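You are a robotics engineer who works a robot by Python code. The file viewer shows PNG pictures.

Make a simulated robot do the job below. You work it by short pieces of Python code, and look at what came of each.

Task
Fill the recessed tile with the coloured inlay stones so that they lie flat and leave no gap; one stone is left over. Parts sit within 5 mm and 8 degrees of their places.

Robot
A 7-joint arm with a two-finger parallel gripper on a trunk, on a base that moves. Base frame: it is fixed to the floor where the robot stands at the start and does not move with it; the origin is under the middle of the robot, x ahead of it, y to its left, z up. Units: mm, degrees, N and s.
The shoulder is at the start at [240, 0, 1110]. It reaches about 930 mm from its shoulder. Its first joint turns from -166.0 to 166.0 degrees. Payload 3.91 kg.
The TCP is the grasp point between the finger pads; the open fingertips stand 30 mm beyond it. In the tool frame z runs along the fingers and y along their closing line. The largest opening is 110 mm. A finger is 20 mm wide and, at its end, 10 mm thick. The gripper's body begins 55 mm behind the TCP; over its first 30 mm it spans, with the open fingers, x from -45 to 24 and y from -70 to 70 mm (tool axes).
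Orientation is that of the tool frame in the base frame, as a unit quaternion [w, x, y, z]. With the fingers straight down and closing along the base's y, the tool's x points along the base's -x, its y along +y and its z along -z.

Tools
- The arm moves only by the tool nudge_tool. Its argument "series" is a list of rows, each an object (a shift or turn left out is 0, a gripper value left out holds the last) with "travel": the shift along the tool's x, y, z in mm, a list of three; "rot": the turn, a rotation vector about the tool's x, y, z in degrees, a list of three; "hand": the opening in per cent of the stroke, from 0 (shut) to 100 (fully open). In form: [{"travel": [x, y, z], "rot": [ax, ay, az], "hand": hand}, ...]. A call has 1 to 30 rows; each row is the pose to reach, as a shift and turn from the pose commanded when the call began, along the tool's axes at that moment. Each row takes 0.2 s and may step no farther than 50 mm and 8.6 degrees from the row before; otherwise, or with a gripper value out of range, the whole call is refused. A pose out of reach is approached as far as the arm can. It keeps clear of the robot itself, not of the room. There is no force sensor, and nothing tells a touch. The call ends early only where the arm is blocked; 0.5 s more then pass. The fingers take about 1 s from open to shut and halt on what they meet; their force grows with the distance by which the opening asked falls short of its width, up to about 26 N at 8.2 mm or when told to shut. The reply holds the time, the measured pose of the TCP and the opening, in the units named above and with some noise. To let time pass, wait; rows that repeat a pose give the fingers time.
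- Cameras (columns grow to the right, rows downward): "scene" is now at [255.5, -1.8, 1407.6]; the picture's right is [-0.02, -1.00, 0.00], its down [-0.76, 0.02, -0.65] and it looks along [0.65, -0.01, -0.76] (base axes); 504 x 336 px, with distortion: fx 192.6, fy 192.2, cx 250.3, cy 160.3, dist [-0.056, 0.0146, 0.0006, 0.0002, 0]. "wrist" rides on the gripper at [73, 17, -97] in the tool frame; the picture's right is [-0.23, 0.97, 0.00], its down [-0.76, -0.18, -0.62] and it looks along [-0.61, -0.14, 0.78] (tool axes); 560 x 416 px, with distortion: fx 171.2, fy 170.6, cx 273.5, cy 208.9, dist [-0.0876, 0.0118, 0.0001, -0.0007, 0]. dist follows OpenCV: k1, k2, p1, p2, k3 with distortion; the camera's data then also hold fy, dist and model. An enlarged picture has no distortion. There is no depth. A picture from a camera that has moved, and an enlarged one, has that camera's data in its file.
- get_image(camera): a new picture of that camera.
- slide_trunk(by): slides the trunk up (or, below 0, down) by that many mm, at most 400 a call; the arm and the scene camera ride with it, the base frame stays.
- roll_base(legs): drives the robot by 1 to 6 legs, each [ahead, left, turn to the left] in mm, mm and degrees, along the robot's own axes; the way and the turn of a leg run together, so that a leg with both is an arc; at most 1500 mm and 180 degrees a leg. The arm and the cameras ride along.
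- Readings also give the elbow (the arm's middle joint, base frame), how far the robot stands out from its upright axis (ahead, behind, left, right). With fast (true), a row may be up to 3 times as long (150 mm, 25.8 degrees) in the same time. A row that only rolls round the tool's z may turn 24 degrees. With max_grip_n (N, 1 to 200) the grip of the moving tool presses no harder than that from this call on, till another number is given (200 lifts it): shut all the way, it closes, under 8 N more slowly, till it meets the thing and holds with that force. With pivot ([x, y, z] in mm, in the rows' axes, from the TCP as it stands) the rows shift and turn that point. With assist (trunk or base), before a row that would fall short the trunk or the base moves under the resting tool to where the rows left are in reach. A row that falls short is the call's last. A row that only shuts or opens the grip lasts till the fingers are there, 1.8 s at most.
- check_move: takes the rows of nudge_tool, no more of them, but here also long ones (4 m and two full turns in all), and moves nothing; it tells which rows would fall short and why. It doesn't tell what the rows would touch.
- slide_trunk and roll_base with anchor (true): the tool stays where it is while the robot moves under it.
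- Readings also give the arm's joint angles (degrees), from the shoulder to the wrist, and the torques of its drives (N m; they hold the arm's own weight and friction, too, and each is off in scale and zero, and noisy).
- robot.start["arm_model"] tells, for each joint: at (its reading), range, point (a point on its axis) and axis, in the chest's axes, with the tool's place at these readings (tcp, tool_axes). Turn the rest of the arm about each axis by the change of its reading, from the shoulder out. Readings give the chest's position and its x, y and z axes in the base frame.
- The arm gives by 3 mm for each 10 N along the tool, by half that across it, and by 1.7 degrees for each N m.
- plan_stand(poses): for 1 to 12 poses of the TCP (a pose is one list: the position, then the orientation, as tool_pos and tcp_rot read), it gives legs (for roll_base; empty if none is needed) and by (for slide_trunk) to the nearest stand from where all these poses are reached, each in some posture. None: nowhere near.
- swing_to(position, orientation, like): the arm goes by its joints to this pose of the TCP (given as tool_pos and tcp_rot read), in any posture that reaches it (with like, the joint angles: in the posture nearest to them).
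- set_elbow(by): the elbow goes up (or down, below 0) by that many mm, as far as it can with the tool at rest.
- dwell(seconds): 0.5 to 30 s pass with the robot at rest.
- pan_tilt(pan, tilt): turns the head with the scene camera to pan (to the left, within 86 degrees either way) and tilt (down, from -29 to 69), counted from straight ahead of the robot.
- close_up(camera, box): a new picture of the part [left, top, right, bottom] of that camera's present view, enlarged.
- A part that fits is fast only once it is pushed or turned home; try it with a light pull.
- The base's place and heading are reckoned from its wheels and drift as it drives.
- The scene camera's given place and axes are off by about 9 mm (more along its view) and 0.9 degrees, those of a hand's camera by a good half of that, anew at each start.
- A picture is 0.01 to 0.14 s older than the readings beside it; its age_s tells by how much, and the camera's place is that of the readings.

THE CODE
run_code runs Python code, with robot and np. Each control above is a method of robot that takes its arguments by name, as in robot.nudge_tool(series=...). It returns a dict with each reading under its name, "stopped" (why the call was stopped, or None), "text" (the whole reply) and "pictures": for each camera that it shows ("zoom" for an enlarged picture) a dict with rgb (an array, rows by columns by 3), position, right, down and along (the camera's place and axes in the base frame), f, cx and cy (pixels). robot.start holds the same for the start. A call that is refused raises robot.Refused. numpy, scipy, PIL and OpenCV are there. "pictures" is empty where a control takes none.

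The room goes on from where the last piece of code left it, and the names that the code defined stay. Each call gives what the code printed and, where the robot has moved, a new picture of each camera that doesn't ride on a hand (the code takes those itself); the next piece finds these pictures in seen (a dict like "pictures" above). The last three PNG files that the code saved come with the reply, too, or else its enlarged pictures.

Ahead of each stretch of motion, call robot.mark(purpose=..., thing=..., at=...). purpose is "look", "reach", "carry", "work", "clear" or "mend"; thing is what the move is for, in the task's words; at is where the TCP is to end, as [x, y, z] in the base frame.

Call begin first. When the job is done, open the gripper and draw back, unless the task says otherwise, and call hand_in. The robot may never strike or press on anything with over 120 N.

Request:
begin()

```text
The code runs in /workdir/runs/start0.
t: 0.0
tool_pos: [427.1, -269.4, 1053.6]
tcp_rot: [0.0, 0.001, 1.0, 0.0]
width: 110.0
joint angles: [-14.6, 105.1, 69.6, 131.5, 65.2, 94.5, 59.4]
joint torques: [0.8, 14.2, -6.42, -2.08, -0.17, -0.09, -0.16]
elbow: [582.6, 55.1, 1214.2]
trunk travel left (down, up): [-625.0, 57.0]
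robot x, y, heading: [-0.7, -0.0, -0.1]
stands out: [657.0, 340.0, 340.0, 340.0]
chest position: [139.1, 0.6, 1110.0]
chest axes: [[1.0, 0.0, 0.0], [0.0, 1.0, 0.0], [0.0, 0.0, 1.0]]
head pan, tilt: [-1.2, 49.8]
at 0 s; pictures: scene
```

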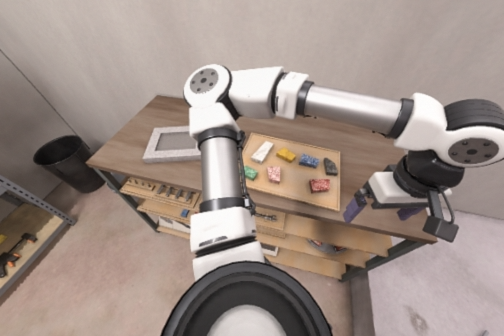

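```python
import json
s=robot.start
for k,v in s.items():
    if k!='pictures': print(k, v if k!='text' else '')
print({k:(v if k!='rgb' else v.shape) for k,v in s['pictures']['scene'].items()})
from PIL import Image
def save(p,name,scale=1):
    im=Image.fromarray(p['rgb'] if isinstance(p,dict) else p)
    if scale!=1: im=im.resize((int(im.width*scale),int(im.height*scale)),Image.LANCZOS)
    im.save(name)
z1=robot.close_up(camera='scene',box=[230,120,356,220])
z2=robot.close_up(camera='scene',box=[125,105,230,185])
w=robot.get_image(camera='wrist')
save(z1['pictures']['zoom'],'z1.png');save(z2['pictures']['zoom'],'z2.png');save(w['pictures']['wrist'],'w.png',2)
for r in (z1,z2,w):
    for c,p in r['pictures'].items(): print(c,{k:(v if k!='rgb' else v.shape) for k,v in p.items()})
```

```text
stopped None
text 
t 0.0
tool_pos [427.1, -269.4, 1053.6]
tcp_rot [0.0, 0.001, 1.0, 0.0]
width 110.0
joint angles [-14.6, 105.1, 69.6, 131.5, 65.2, 94.5, 59.4]
joint torques [0.8, 14.2, -6.42, -2.08, -0.17, -0.09, -0.16]
elbow [582.6, 55.1, 1214.2]
trunk travel left (down, up) [-625.0, 57.0]
robot x, y, heading [-0.7, -0.0, -0.1]
stands out [657.0, 340.0, 340.0, 340.0]
chest position [139.1, 0.6, 1110.0]
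chest axes [[1.0, 0.0, 0.0], [0.0, 1.0, 0.0], [0.0, 0.0, 1.0]]
head pan, tilt [-1.2, 49.8]
arm_model {'at': [-14.57, 105.13, 69.63, 131.47, 65.21, 94.52, 59.36], 'range': [[-164.0, 164.0], [-66.0, 124.0], [-147.0, 147.0], [2.0, 147.0], [-164.0, 164.0], [-115.0, 115.0], [-172.0, 172.0]], 'point': [[100.0, 0.0, 100.0], [100.0, 0.0, 0.0], [200.9, 26.2, 28.2], [441.6, 54.6, 105.8], [411.2, -59.5, 129.7], [286.9, -269.5, 149.0], [286.9, -269.5, 79.0]], 'axis': [[0.0, 0.0, -1.0], [0.2515, -0.9679, 0.0], [0.9343, 0.2428, 0.2611], [0.3244, -0.2753, -0.905], [-0.5079, -0.8578, 0.0788], [0.8605, -0.5095, 0.0001], [0.0, -0.0001, -1.0]], 'slides': [False, False, False, False, False, False, False], 'tcp': [286.9, -269.5, -56.0], 'tool_axes': [[-1.0, -0.0002, 0.0], [-0.0002, 1.0, -0.0001], [0.0, -0.0001, -1.0]]}
{'position': array([ 255.5,   -1.8, 1407.6]), 'right': array([-0.0208, -0.9998,  0.    ]), 'down': array([-0.7637,  0.0159, -0.6453]), 'along': array([ 0.6452, -0.0134, -0.7639]), 'f': 192.6, 'cx': 250.3, 'cy': 160.3, 'fy': 192.2, 'dist': array([-0.056 ,  0.0146,  0.0006,  0.0002,  0.    ]), 'model': 'radial', 'age_s': 0.034, 'rgb': (336, 504, 3)}
zoom {'position': array([ 255.5,   -1.8, 1407.6]), 'right': array([-0.0208, -0.9998,  0.    ]), 'down': array([-0.7637,  0.0159, -0.6453]), 'along': array([ 0.6452, -0.0134, -0.7639]), 'f': 624.9, 'cx': 110.1, 'cy': 133.6, 'age_s': 0.034, 'rgb': (332, 504, 3)}
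zoom {'position': array([ 255.5,   -1.8, 1407.6]), 'right': array([-0.0208, -0.9998,  0.    ]), 'down': array([-0.7637,  0.0159, -0.6453]), 'along': array([ 0.6452, -0.0134, -0.7639]), 'f': 776.7, 'cx': 552.5, 'cy': 229.6, 'age_s': 0.034, 'rgb': (332, 504, 3)}
wrist {'position': array([ 354.1, -251.2, 1148.9]), 'right': array([ 0.2281,  0.9736, -0.0013]), 'down': array([ 0.7615, -0.1775,  0.6233]), 'along': array([ 0.6067, -0.1432, -0.7819]), 'f': 171.2, 'cx': 273.5, 'cy': 208.9, 'fy': 170.6, 'dist': array([-0.0876,  0.0118,  0.0001, -0.0007,  0.    ]), 'model': 'radial', 'age_s': 0.013, 'rgb': (416, 560, 3)}
at 0 s; pictures: z1.png, z2.png, w.png
```

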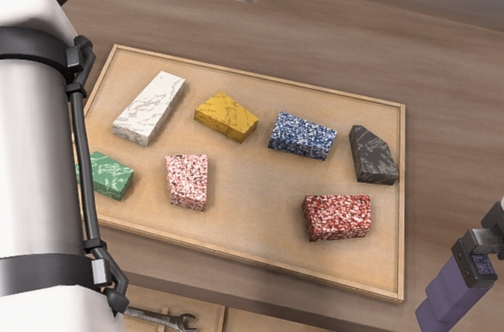

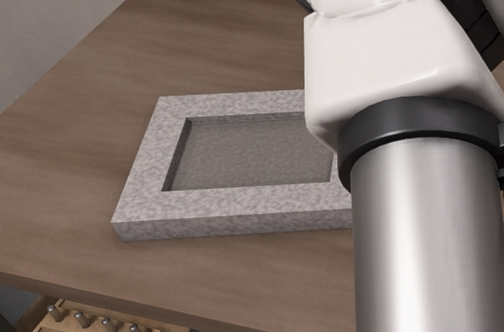

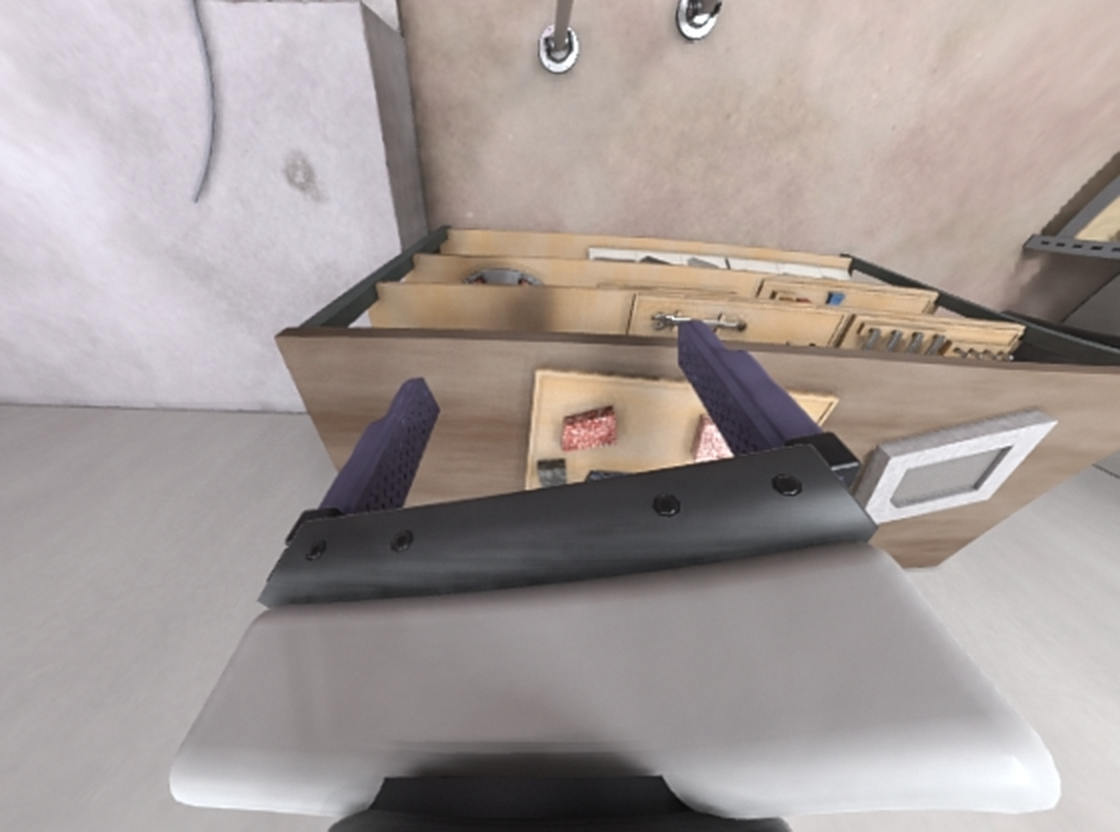

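```python
import cv2
from scipy.spatial.transform import Rotation as Rot
def ray(p,uv):
    uv=np.atleast_2d(np.array(uv,float))
    if 'dist' in p and p.get('dist') is not None:
        K=np.array([[p['f'],0,p['cx']],[0,p.get('fy',p['f']),p['cy']],[0,0,1]])
        n=cv2.undistortPointsIter(uv.reshape(-1,1,2),K,np.array(p['dist'],float),None,None,(3,100,1e-9)).reshape(-1,2)
    else:
        n=np.c_[(uv[:,0]-p['cx'])/p['f'],(uv[:,1]-p['cy'])/p.get('fy',p['f'])]
    d=n[:,:1]*np.array(p['right'])+n[:,1:]*np.array(p['down'])+np.array(p['along'])
    return d/np.linalg.norm(d,axis=1,keepdims=True)
def onz(p,uv,z):
    d=ray(p,uv);o=np.array(p['position'])
    return o+d*((z-o[2])/d[:,2:3])
def proj(p,X):
    X=np.atleast_2d(X)-np.array(p['position'])
    x=X@np.array(p['right']);y=X@np.array(p['down']);z=X@np.array(p['along'])
    x=x/z;y=y/z
    if 'dist' in p and p.get('dist') is not None:
        k1,k2,p1,p2,k3=p['dist'];r2=x*x+y*y;g=1+k1*r2+k2*r2**2+k3*r2**3
        x,y=x*g+2*p1*x*y+p2*(r2+2*x*x),y*g+p1*(r2+2*y*y)+2*p2*x*y
    return np.c_[p['f']*x+p['cx'],p.get('fy',p['f'])*y+p['cy']]
def tri(obs):
    A=np.zeros((3,3));b=np.zeros(3);L=[]
    for p,uv in obs:
        d=ray(p,uv)[0];M=np.eye(3)-np.outer(d,d);A+=M;b+=M@np.array(p['position']);L.append((M,np.array(p['position'])))
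    X=np.linalg.solve(A,b)
    return X,[float(np.linalg.norm(M@(X-o))) for M,o in L]
def zoom(cam,box):
    return robot.close_up(camera=cam,box=[int(round(b)) for b in box])['pictures']['zoom']
Z1=z1['pictures']['zoom'];Z2=z2['pictures']['zoom']
wa=zoom('wrist',[255,175,365,255]); wb=zoom('wrist',[420,190,540,275])
save(wa,'wa.png',2);save(wb,'wb.png',2)
print(wa['rgb'].shape,wa['f'],wb['f'])
save(Z1,'z1.png',2)
```

```text
(414, 560, 3) 846.4 590.1
at 0 s; pictures: wa.png, wb.png, z1.png
```

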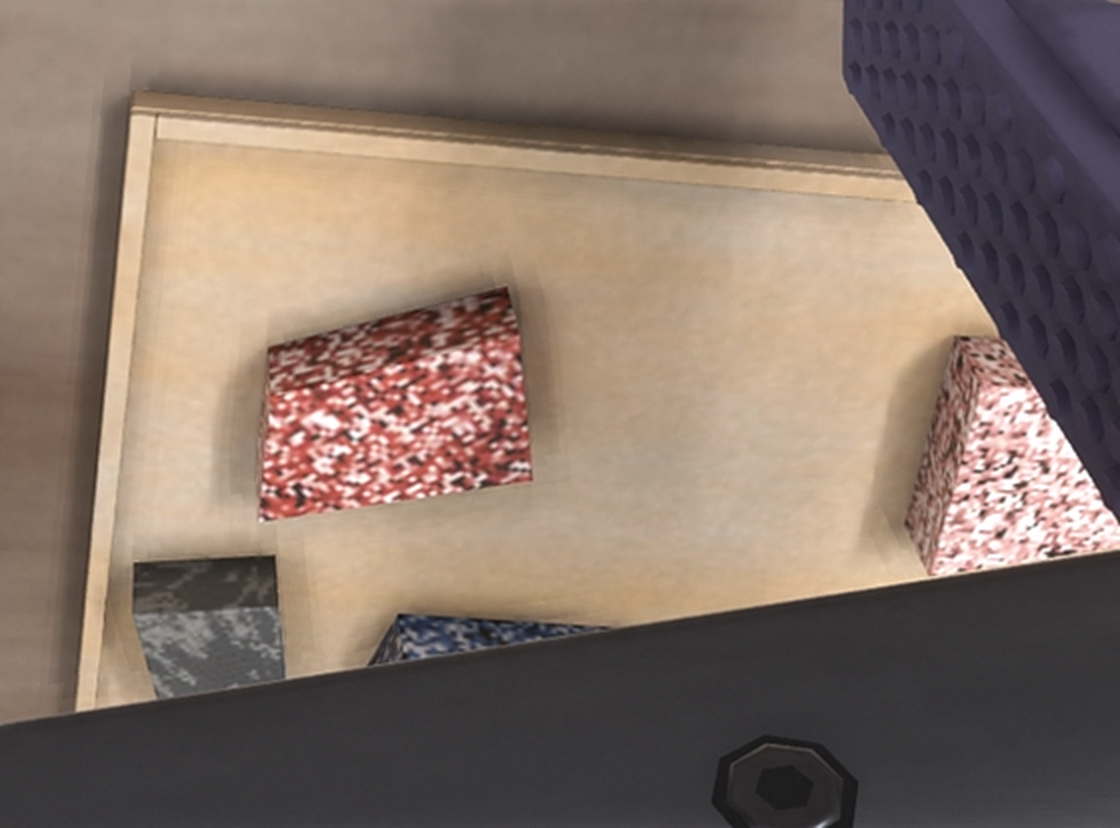

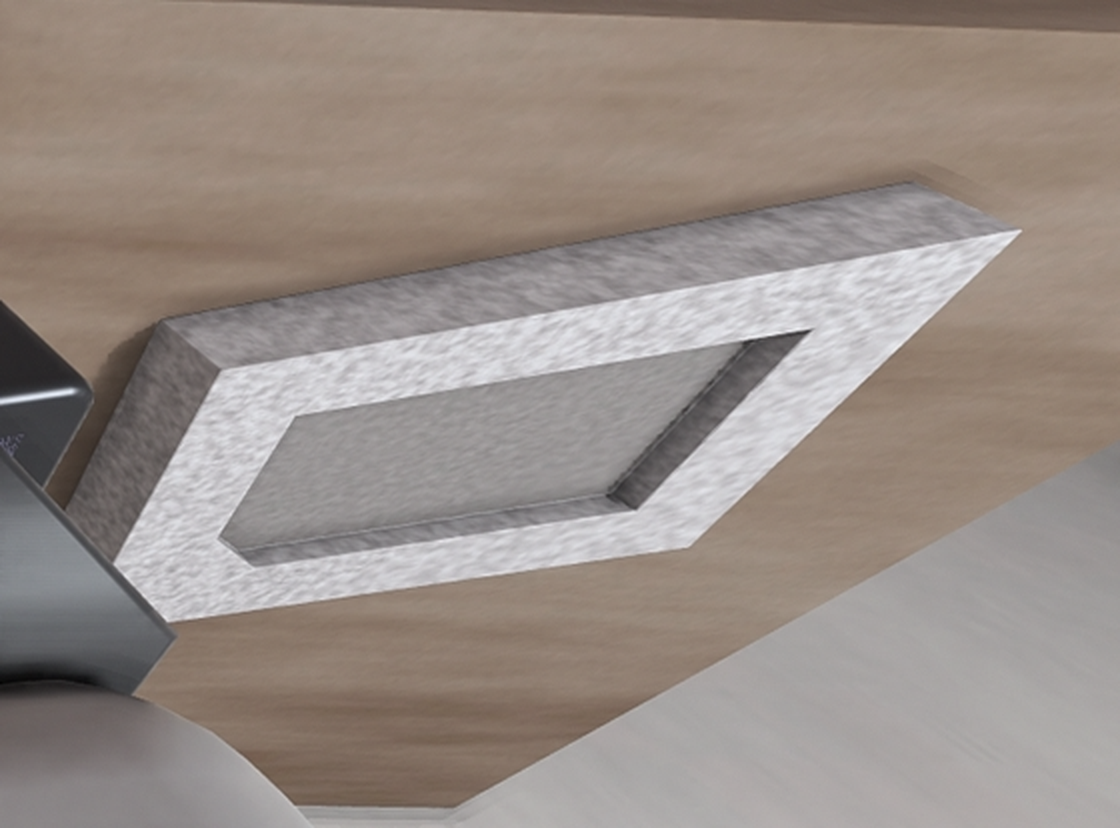

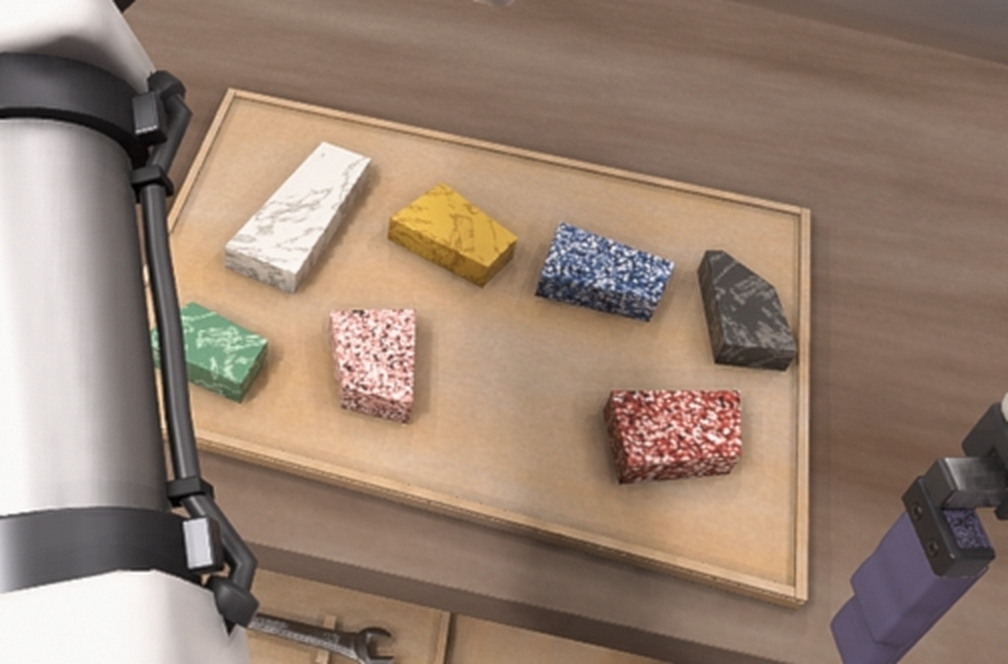

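```python
def h2(u,v): return [(u+.5)/2-.5,(v+.5)/2-.5]
pairs={'red far right top':((wa,h2(260,521)),(Z1,h2(741,391))),
'red far left top':((wa,h2(532,481)),(Z1,h2(610,391))),
'red near left bottom':((wa,h2(508,287)),(Z1,h2(620,484))),
'red near right bottom':((wa,h2(267,347)),(Z1,h2(736,471))),
'dark near right bottom':((wa,h2(134,563)),(Z1,h2(787,370))),
'dark near left bottom':((wa,h2(275,556)),(Z1,h2(715,363))),
'tray corner top':((wa,h2(131,110)),(Z1,h2(807,600))),
'tile near left top':((wb,h2(1021,230)),(Z2,[110,221])),
'tile near left bottom':((wb,h2(912,181)),(Z2,[123,240])),
'tile far left top':((wb,h2(692,546)),(Z2,[160,97])),
'rec near left top':((wb,h2(812,330)),(Z2,[162,191])),
'rec far left top':((wb,h2(637,510)),(Z2,[187,117])),
'rec far left bot':((wb,h2(608,495)),(Z2,[192,126])),
}
for k,o in pairs.items():
    X,e=tri(o);print(k,X.round(1),np.round(e,1))
```

```text
red far right top [ 644.5 -298.6  841.5] [4.9 4.9]
red far left top [ 653.4 -230.4  832.6] [6. 6.]
red near left bottom [ 605.3 -228.9  814. ] [6. 6.]
red near right bottom [ 604.1 -288.7  824.4] [4.4 4.4]
dark near right bottom [ 669.  -337.7  824.9] [4.5 4.5]
dark near left bottom [ 679.2 -300.7  819.7] [5.1 5.1]
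tray corner top [ 533.8 -305.7  819. ] [5.8 5.8]
tile near left top [790.2 438.8 809. ] [6.5 6.5]
tile near left bottom [789.6 437.8 779.3] [6.7 6.7]
tile far left top [981.1 444.  812.3] [6.9 6.9]
rec near left top [829.  396.2 811.9] [6.9 6.9]
rec far left top [944.6 402.2 812.4] [6.6 6.6]
rec far left bot [940.9 397.7 803.9] [8.4 8.4]
at 0 s; pictures: none, as the robot has not moved
```

```python
S0={}
for n,(u,v) in dict(white=(263,152),yellow=(287,156),blue=(310,161),dark=(331,167),pink=(274,174),red=(320,186),green=(251,173)).items():
    S0[n]=zoom('scene',[u-30,v-20,u+30,v+20])
    print(n,S0[n]['f'])
def sheet(ims,cols,name,scale=1):
    ims=[i['rgb'] if isinstance(i,dict) else i for i in ims]
    h=max(i.shape[0] for i in ims);w=max(i.shape[1] for i in ims)
    rows=(len(ims)+cols-1)//cols
    out=np.zeros((rows*h,cols*w,3),np.uint8)
    for k,i in enumerate(ims):
        out[k//cols*h:k//cols*h+i.shape[0],k%cols*w:k%cols*w+i.shape[1]]=i
    save(out,name,scale)
sheet(list(S0.values()),3,'s0.png')
def ortho(p,z,x0,x1,y0,y1,res=0.5):
    # picture: up = +x, left = +y
    xs=np.arange(x1,x0,-res);ys=np.arange(y1,y0,-res)
    X,Y=np.meshgrid(xs,ys,indexing='ij')
    uv=proj(p,np.c_[X.ravel(),Y.ravel(),np.full(X.size,z)]).astype(np.float32).reshape(*X.shape,2)
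    return cv2.remap(p['rgb'],uv[...,0],uv[...,1],cv2.INTER_CUBIC)
sc0=robot.get_image(camera='scene')['pictures']['scene']
W0=w['pictures']['wrist']
save(ortho(sc0,810,300,1300,-700,800,1.25),'o.png')
```

```text
white 1588.1
yellow 1581.0
blue 1574.0
dark 1567.0
pink 1584.5
red 1567.0
green 1591.6
at 0 s; pictures: s0.png, o.png
```

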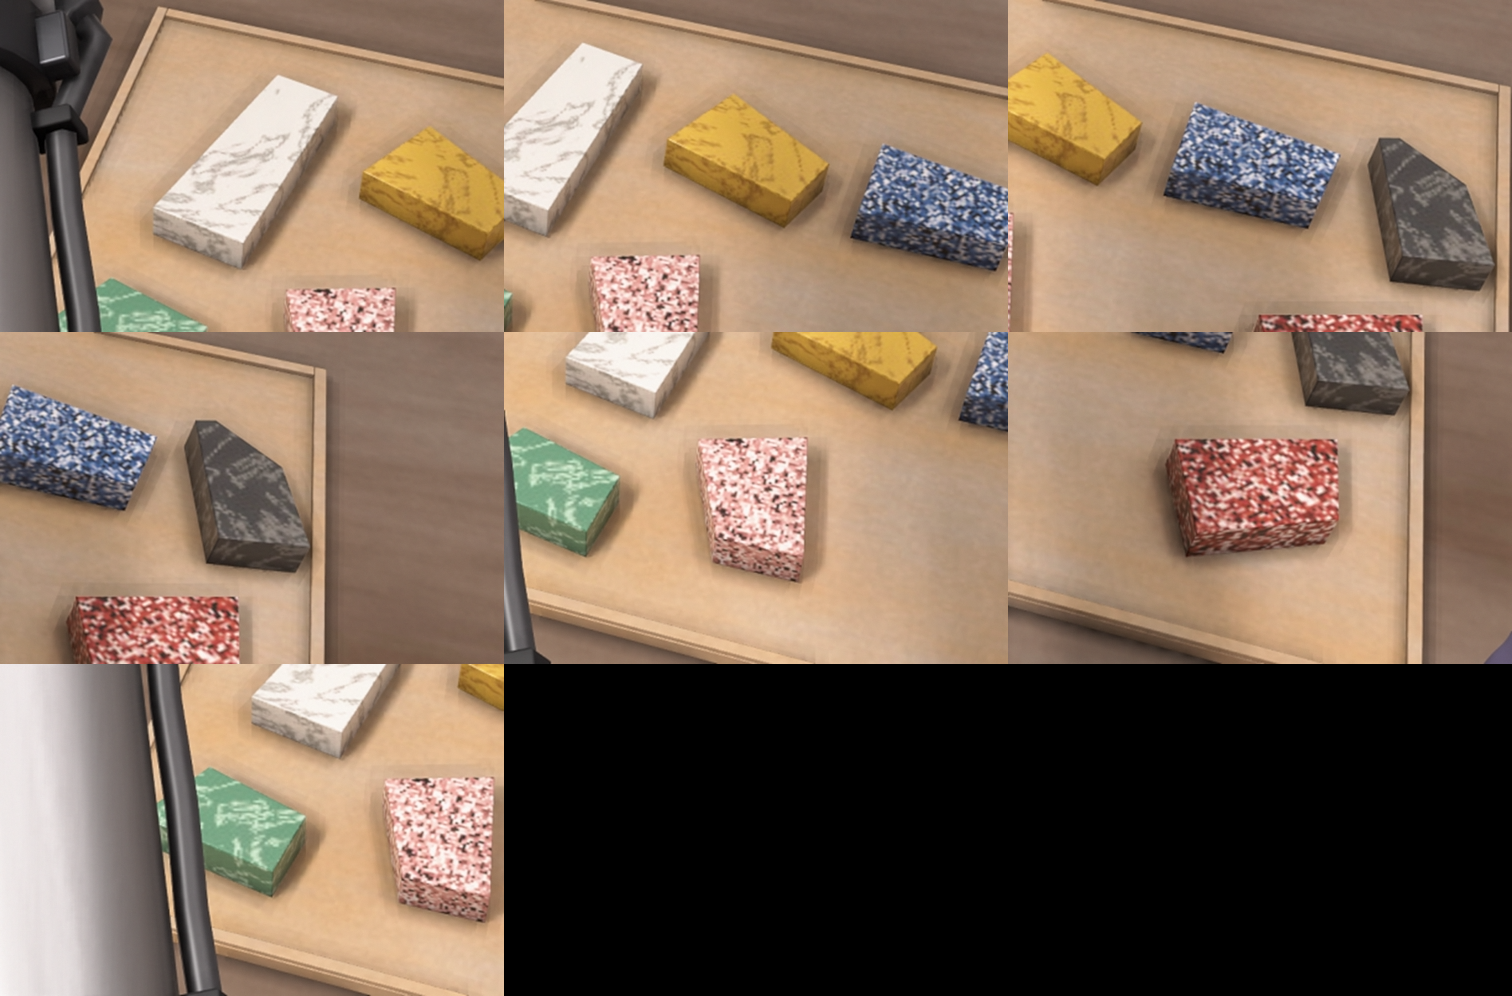

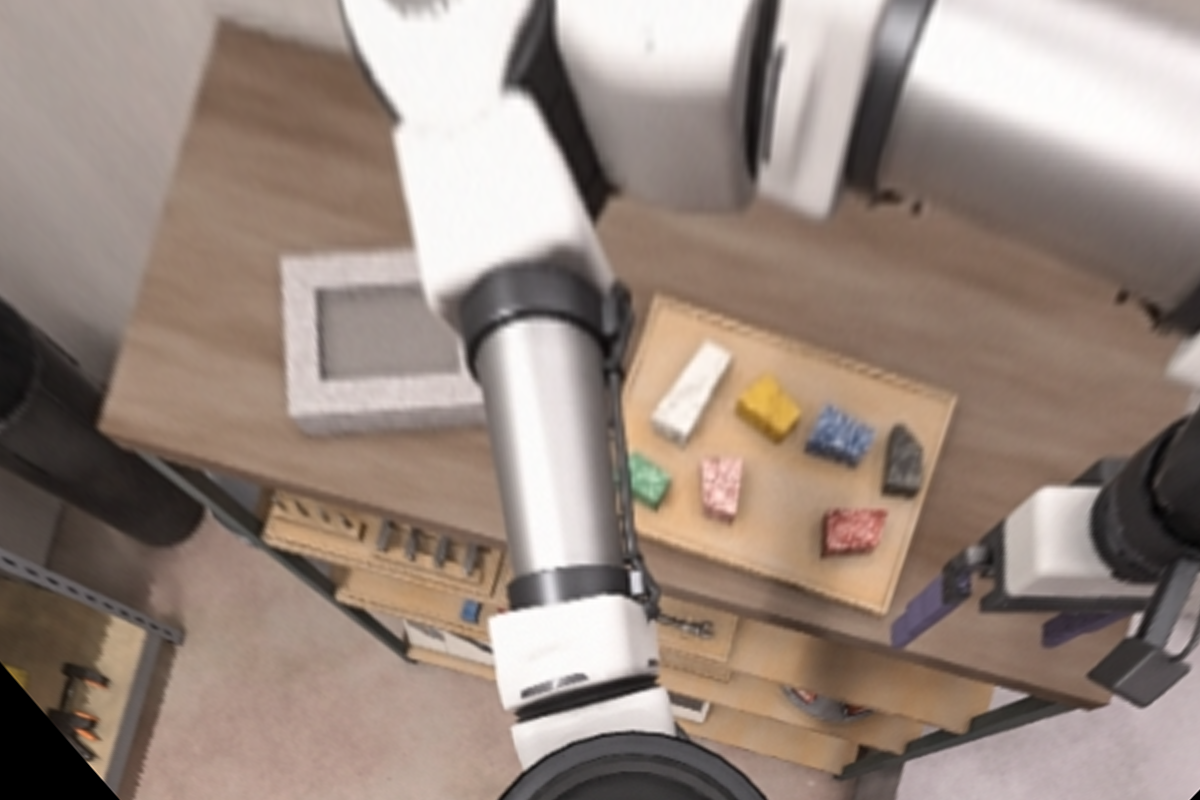

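```python
C0=dict(white=([(278,75),(337,96),(244,239),(154,208)],(0,0)),
yellow=([(733,95),(829,166),(783,201),(665,144)],(504,0)),
blue=([(1197,102),(1339,154),(1316,200),(1168,171)],(1008,0)),
dark=([(198,421),(216,421),(282,469),(309,542),(216,537)],(0,332)),
pink=([(698,439),(808,437),(804,553),(715,536)],(504,332)),
red=([(1176,439),(1337,439),(1338,516),(1197,531)],(1008,332)),
green=([(210,768),(306,817),(272,868),(158,813)],(0,664)))
def desc(P):
    P=np.array(P)[:,:2];n=len(P)
    e=np.roll(P,-1,0)-P;L=np.linalg.norm(e,axis=1)
    a=np.degrees(np.arctan2(e[:,1],e[:,0]))
    ang=180-np.abs((a-np.roll(a,1)+180)%360-180)
    A=abs(np.sum(P[:,0]*np.roll(P[:,1],-1)-P[:,1]*np.roll(P[:,0],-1)))/2
    return 'L',L.round(1).tolist(),'ang',ang.round(1).tolist(),'A',round(A),'c',P.mean(0).round(1).tolist()
P0={}
for n,(c,o) in C0.items():
    P0[n]=onz(S0[n],np.array(c)-o,825);print(n,*desc(P0[n]))
rec=onz(wb,[h2(*a) for a in [(297,416),(218,540),(255,567),(637,510),(812,330)]],825);print('rec',*desc(rec));print(rec.round())
print(onz(Z2,[[162,191],[187,117],[330,182]],825).round(1))
def height(p,top,bot,z):
    T=onz(p,[top],z)[0];d=ray(p,[bot])[0];o=np.array(p['position'])
    t=np.dot(T[:2]-o[:2],d[:2])/np.dot(d[:2],d[:2]);return z-(o[2]+t*d[2])
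print(height(S0['white'],(244,239),(242,267),825),height(S0['white'],(154,208),(154,236),825),height(S0['dark'],(216,537-332),(206,562-332),825),height(S0['yellow'],(783-504,201),(783-504,227),825))
print('tile',height(Z2,(110,221),(123,240),825),height(wb,h2(1021,230),h2(912,181),825),'rec',height(wb,h2(637,510),h2(608,495),825),height(Z2,(187,117),(192,126),825))
# table front edge
for u,v in [(103,428),(1108,706)]: print(1300-v*1.25,800-u*1.25)
```

```text
white L [33.6, 109.9, 47.4, 113.4] ang [97.6, 89.4, 93.7, 79.4] A 4484 c [800.8, -67.5]
yellow L [63.9, 34.2, 65.3, 50.7] ang [88.8, 90.6, 104.0, 76.6] A 2701 c [777.5, -161.1]
blue L [71.7, 33.7, 69.6, 50.0] ang [87.5, 86.9, 106.7, 78.9] A 2911 c [745.3, -248.5]
dark L [8.9, 38.7, 43.5, 42.3, 71.8] ang [97.7, 127.9, 142.1, 86.1, 86.2] A 2360 c [719.8, -325.5]
pink L [51.6, 65.8, 39.8, 55.1] ang [86.7, 81.4, 84.1, 107.9] A 2721 c [682.9, -100.2]
red L [72.4, 41.6, 63.1, 47.8] ang [90.7, 75.6, 111.3, 82.4] A 2951 c [629.7, -263.4]
green L [52.7, 32.4, 60.2, 35.2] ang [98.7, 93.7, 88.6, 78.9] A 1895 c [692.8, -6.4]
rec L [85.3, 36.8, 143.0, 113.1, 166.6] ang [90.3, 139.8, 129.8, 90.4, 89.7] A 18553 c [889.1, 284.5]
[[831. 210. 825.]
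 [917. 215. 825.]
 [943. 240. 825.]
 [934. 383. 825.]
 [821. 376. 825.]]
[[807.7 387.1 825. ]
 [921.  393.5 825. ]
 [816.9 217.  825. ]]
21.300519982568517 21.157012008962056 18.871065010443203 18.665799057790764
tile 29.867991822560725 28.997838996652945 rec 9.30243738440447 13.808631046963455
765.0 671.25
417.5 -585.0
at 0 s; pictures: none, as the robot has not moved
```

```python
import time,pickle
def mosaic(cam,box,k=5.5):
    W,H=(504,336) if cam=='scene' else (560,416)
    bw,bh=W/k,H/k
    l,t,r,b=box
    nx=max(1,int(np.ceil((r-l-bw)/(bw*0.8)))+1);ny=max(1,int(np.ceil((b-t-bh)/(bh*0.8)))+1)
    zs=[];rd=[]
    for y in np.linspace(t,max(t,b-bh),ny):
        for x in np.linspace(l,max(l,r-bw),nx):
            rr=robot.close_up(camera=cam,box=[int(round(v)) for v in (x,y,min(W,x+bw),min(H,y+bh))])
            zs.append(rr['pictures']['zoom']);rd.append(rr)
    F=round(np.max([z['f'] for z in zs]))
    ex=np.array([[(-z['cx'])/z['f'],(-z['cy'])/z['f'],(z['rgb'].shape[1]-1-z['cx'])/z['f'],(z['rgb'].shape[0]-1-z['cy'])/z['f']] for z in zs])
    x0,y0=ex[:,:2].min(0);x1,y1=ex[:,2:].max(0)
    cx,cy=-x0*F,-y0*F;w_,h_=int((x1-x0)*F)+1,int((y1-y0)*F)+1
    acc=np.zeros((h_,w_,3),np.float32);wt=np.zeros((h_,w_),np.float32)
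    for z in zs:
        s=F/z['f'];M=np.array([[s,0,cx-s*z['cx']],[0,s,cy-s*z['cy']]])
        hh,ww=z['rgb'].shape[:2]
        g=np.minimum.outer(np.minimum(np.arange(hh),np.arange(hh)[::-1]),np.minimum(np.arange(ww),np.arange(ww)[::-1])).astype(np.float32)
        g=np.clip(g-1,0,30)
        G=cv2.warpAffine(g,M,(w_,h_));acc+=cv2.warpAffine(z['rgb'].astype(np.float32),M,(w_,h_),flags=cv2.INTER_CUBIC)*G[...,None];wt+=G
    out=dict(rgb=np.clip(acc/np.maximum(wt,1e-6)[...,None],0,255).astype(np.uint8),f=float(F),cx=cx,cy=cy,cam=cam,valid=wt>0.5)
    for kk in ('position','right','down','along'): out[kk]=np.mean([z[kk] for z in zs],0)
    out['n']=len(zs);out['rd']=rd[-1]; out['sd']=np.std([z['position'] for z in zs],0)
    return out
t0=time.time()
M={}
M['s0']=mosaic('scene',[135,115,350,220])
M['w0']=mosaic('wrist',[255,170,545,275])
print(time.time()-t0,M['s0']['n'],M['s0']['rgb'].shape,M['w0']['rgb'].shape,M['s0']['sd'],M['w0']['sd'],M['w0']['rd'].keys())
print(M['w0']['rd']['text'])
save(M['s0'],'a.png');save(M['w0'],'b.png')
```

```text
9.618696212768555 6 (580, 1186, 3) (728, 1823, 3) [0.00000000e+00 0.00000000e+00 2.27373675e-13] [5.68434189e-14 2.84217094e-14 2.27373675e-13] dict_keys(['stopped', 'text', '4.02 times; it has an f, cx and cy of its own', 'pictures'])
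4.02 times; it has an f, cx and cy of its own
at 0 s; pictures: a.png, b.png
```

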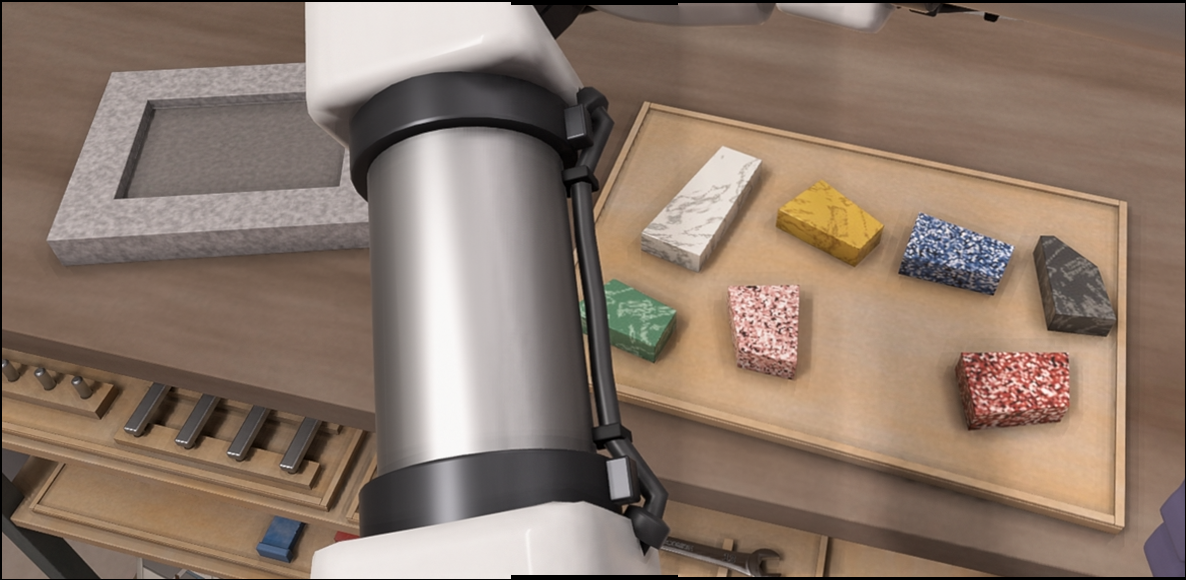

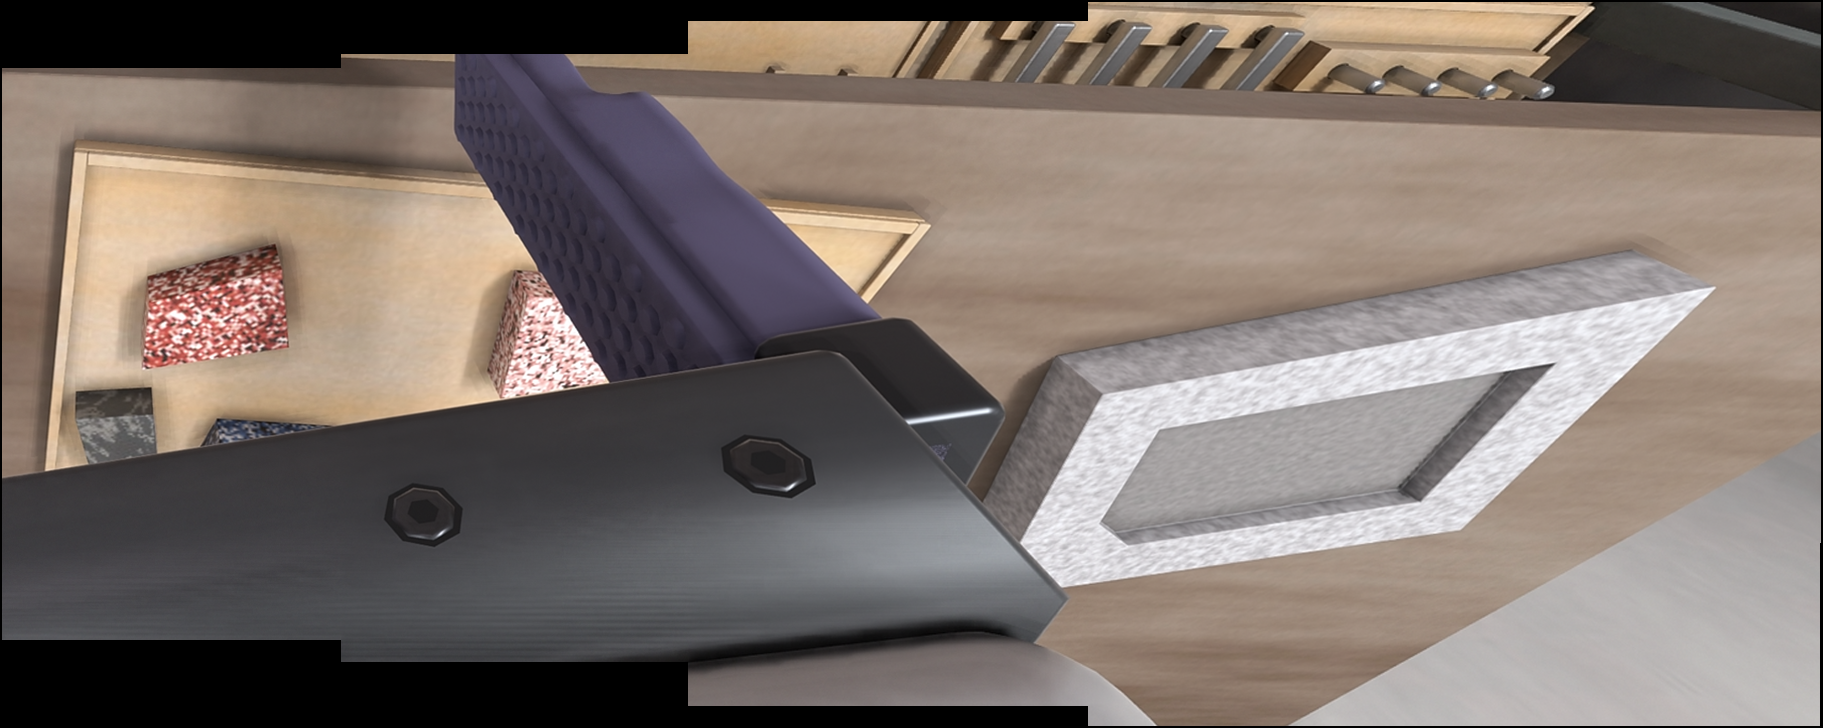

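```python
def Rdown(yaw):
    # fingers down; yaw 0: tool x = -base x, tool y = +base y
    return Rot.from_euler('z',yaw,degrees=True).as_matrix()@np.diag([-1.,1,-1])
def quat(R):
    q=Rot.from_matrix(R).as_quat();return [float(q[3]),float(q[0]),float(q[1]),float(q[2])]
def Rq(q): return Rot.from_quat([q[1],q[2],q[3],q[0]]).as_matrix()
poses=[[920,380,850]+quat(Rdown(0)),[920,380,850]+quat(Rdown(90)),[720,-325,850]+quat(Rdown(0)),[630,-263,850]+quat(Rdown(90)),[693,-6,850]+quat(Rdown(0))]
r=robot.plan_stand(poses=poses);print(r['text'])
r=robot.get_image(camera='wrist');print(r['text'],r.keys())
```

```text
legs: [[150.0, 150.0, 0.0]]
by: 0.0
taken dict_keys(['stopped', 'text', 'taken', 'pictures'])
at 0 s; pictures: scene
```

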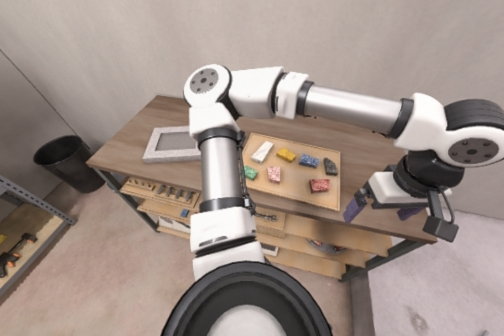

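```python
robot.mark(purpose='reach',thing='inlay stones',at=[562,-134,1054])
r=robot.roll_base(legs=[[135,135,0]]);print(r['text'])
LAST=r
M['s1']=mosaic('scene',[150,135,410,275])
M['w1']=mosaic('wrist',[170,130,510,275])
save(M['s1'],'a.png');save(M['w1'],'b.png',0.9)
print({k:M['s1'][k] for k in ('position','along')},{k:M['w1'][k] for k in ('position','along')})
```

```text
t: 2.0
tool_pos: [561.1, -133.6, 1054.0]
tcp_rot: [0.0, 0.0, 1.0, 0.0]
width: 110.0
joint angles: [-14.6, 105.1, 69.6, 131.5, 65.2, 94.5, 59.4]
joint torques: [0.62, 14.48, -6.14, -2.44, -0.16, -0.1, -0.1]
elbow: [712.9, 192.6, 1213.8]
trunk travel left (down, up): [-625.0, 57.0]
robot x, y, heading: [131.9, 137.2, -0.1]
stands out: [658.0, 340.0, 340.0, 340.0]
chest position: [273.5, 135.8, 1110.5]
chest axes: [[1.0, 0.001, -0.0003], [-0.001, 1.0, -0.0001], [0.0003, 0.0001, 1.0]]
head pan, tilt: [-1.2, 49.8]
{'position': array([ 388.9,  134.2, 1407.5]), 'along': array([ 0.6449, -0.0129, -0.7641])} {'position': array([ 487.4, -116. , 1149.3]), 'along': array([ 0.6062, -0.1408, -0.7828])}
at 2 s; pictures: scene, a.png, b.png
```

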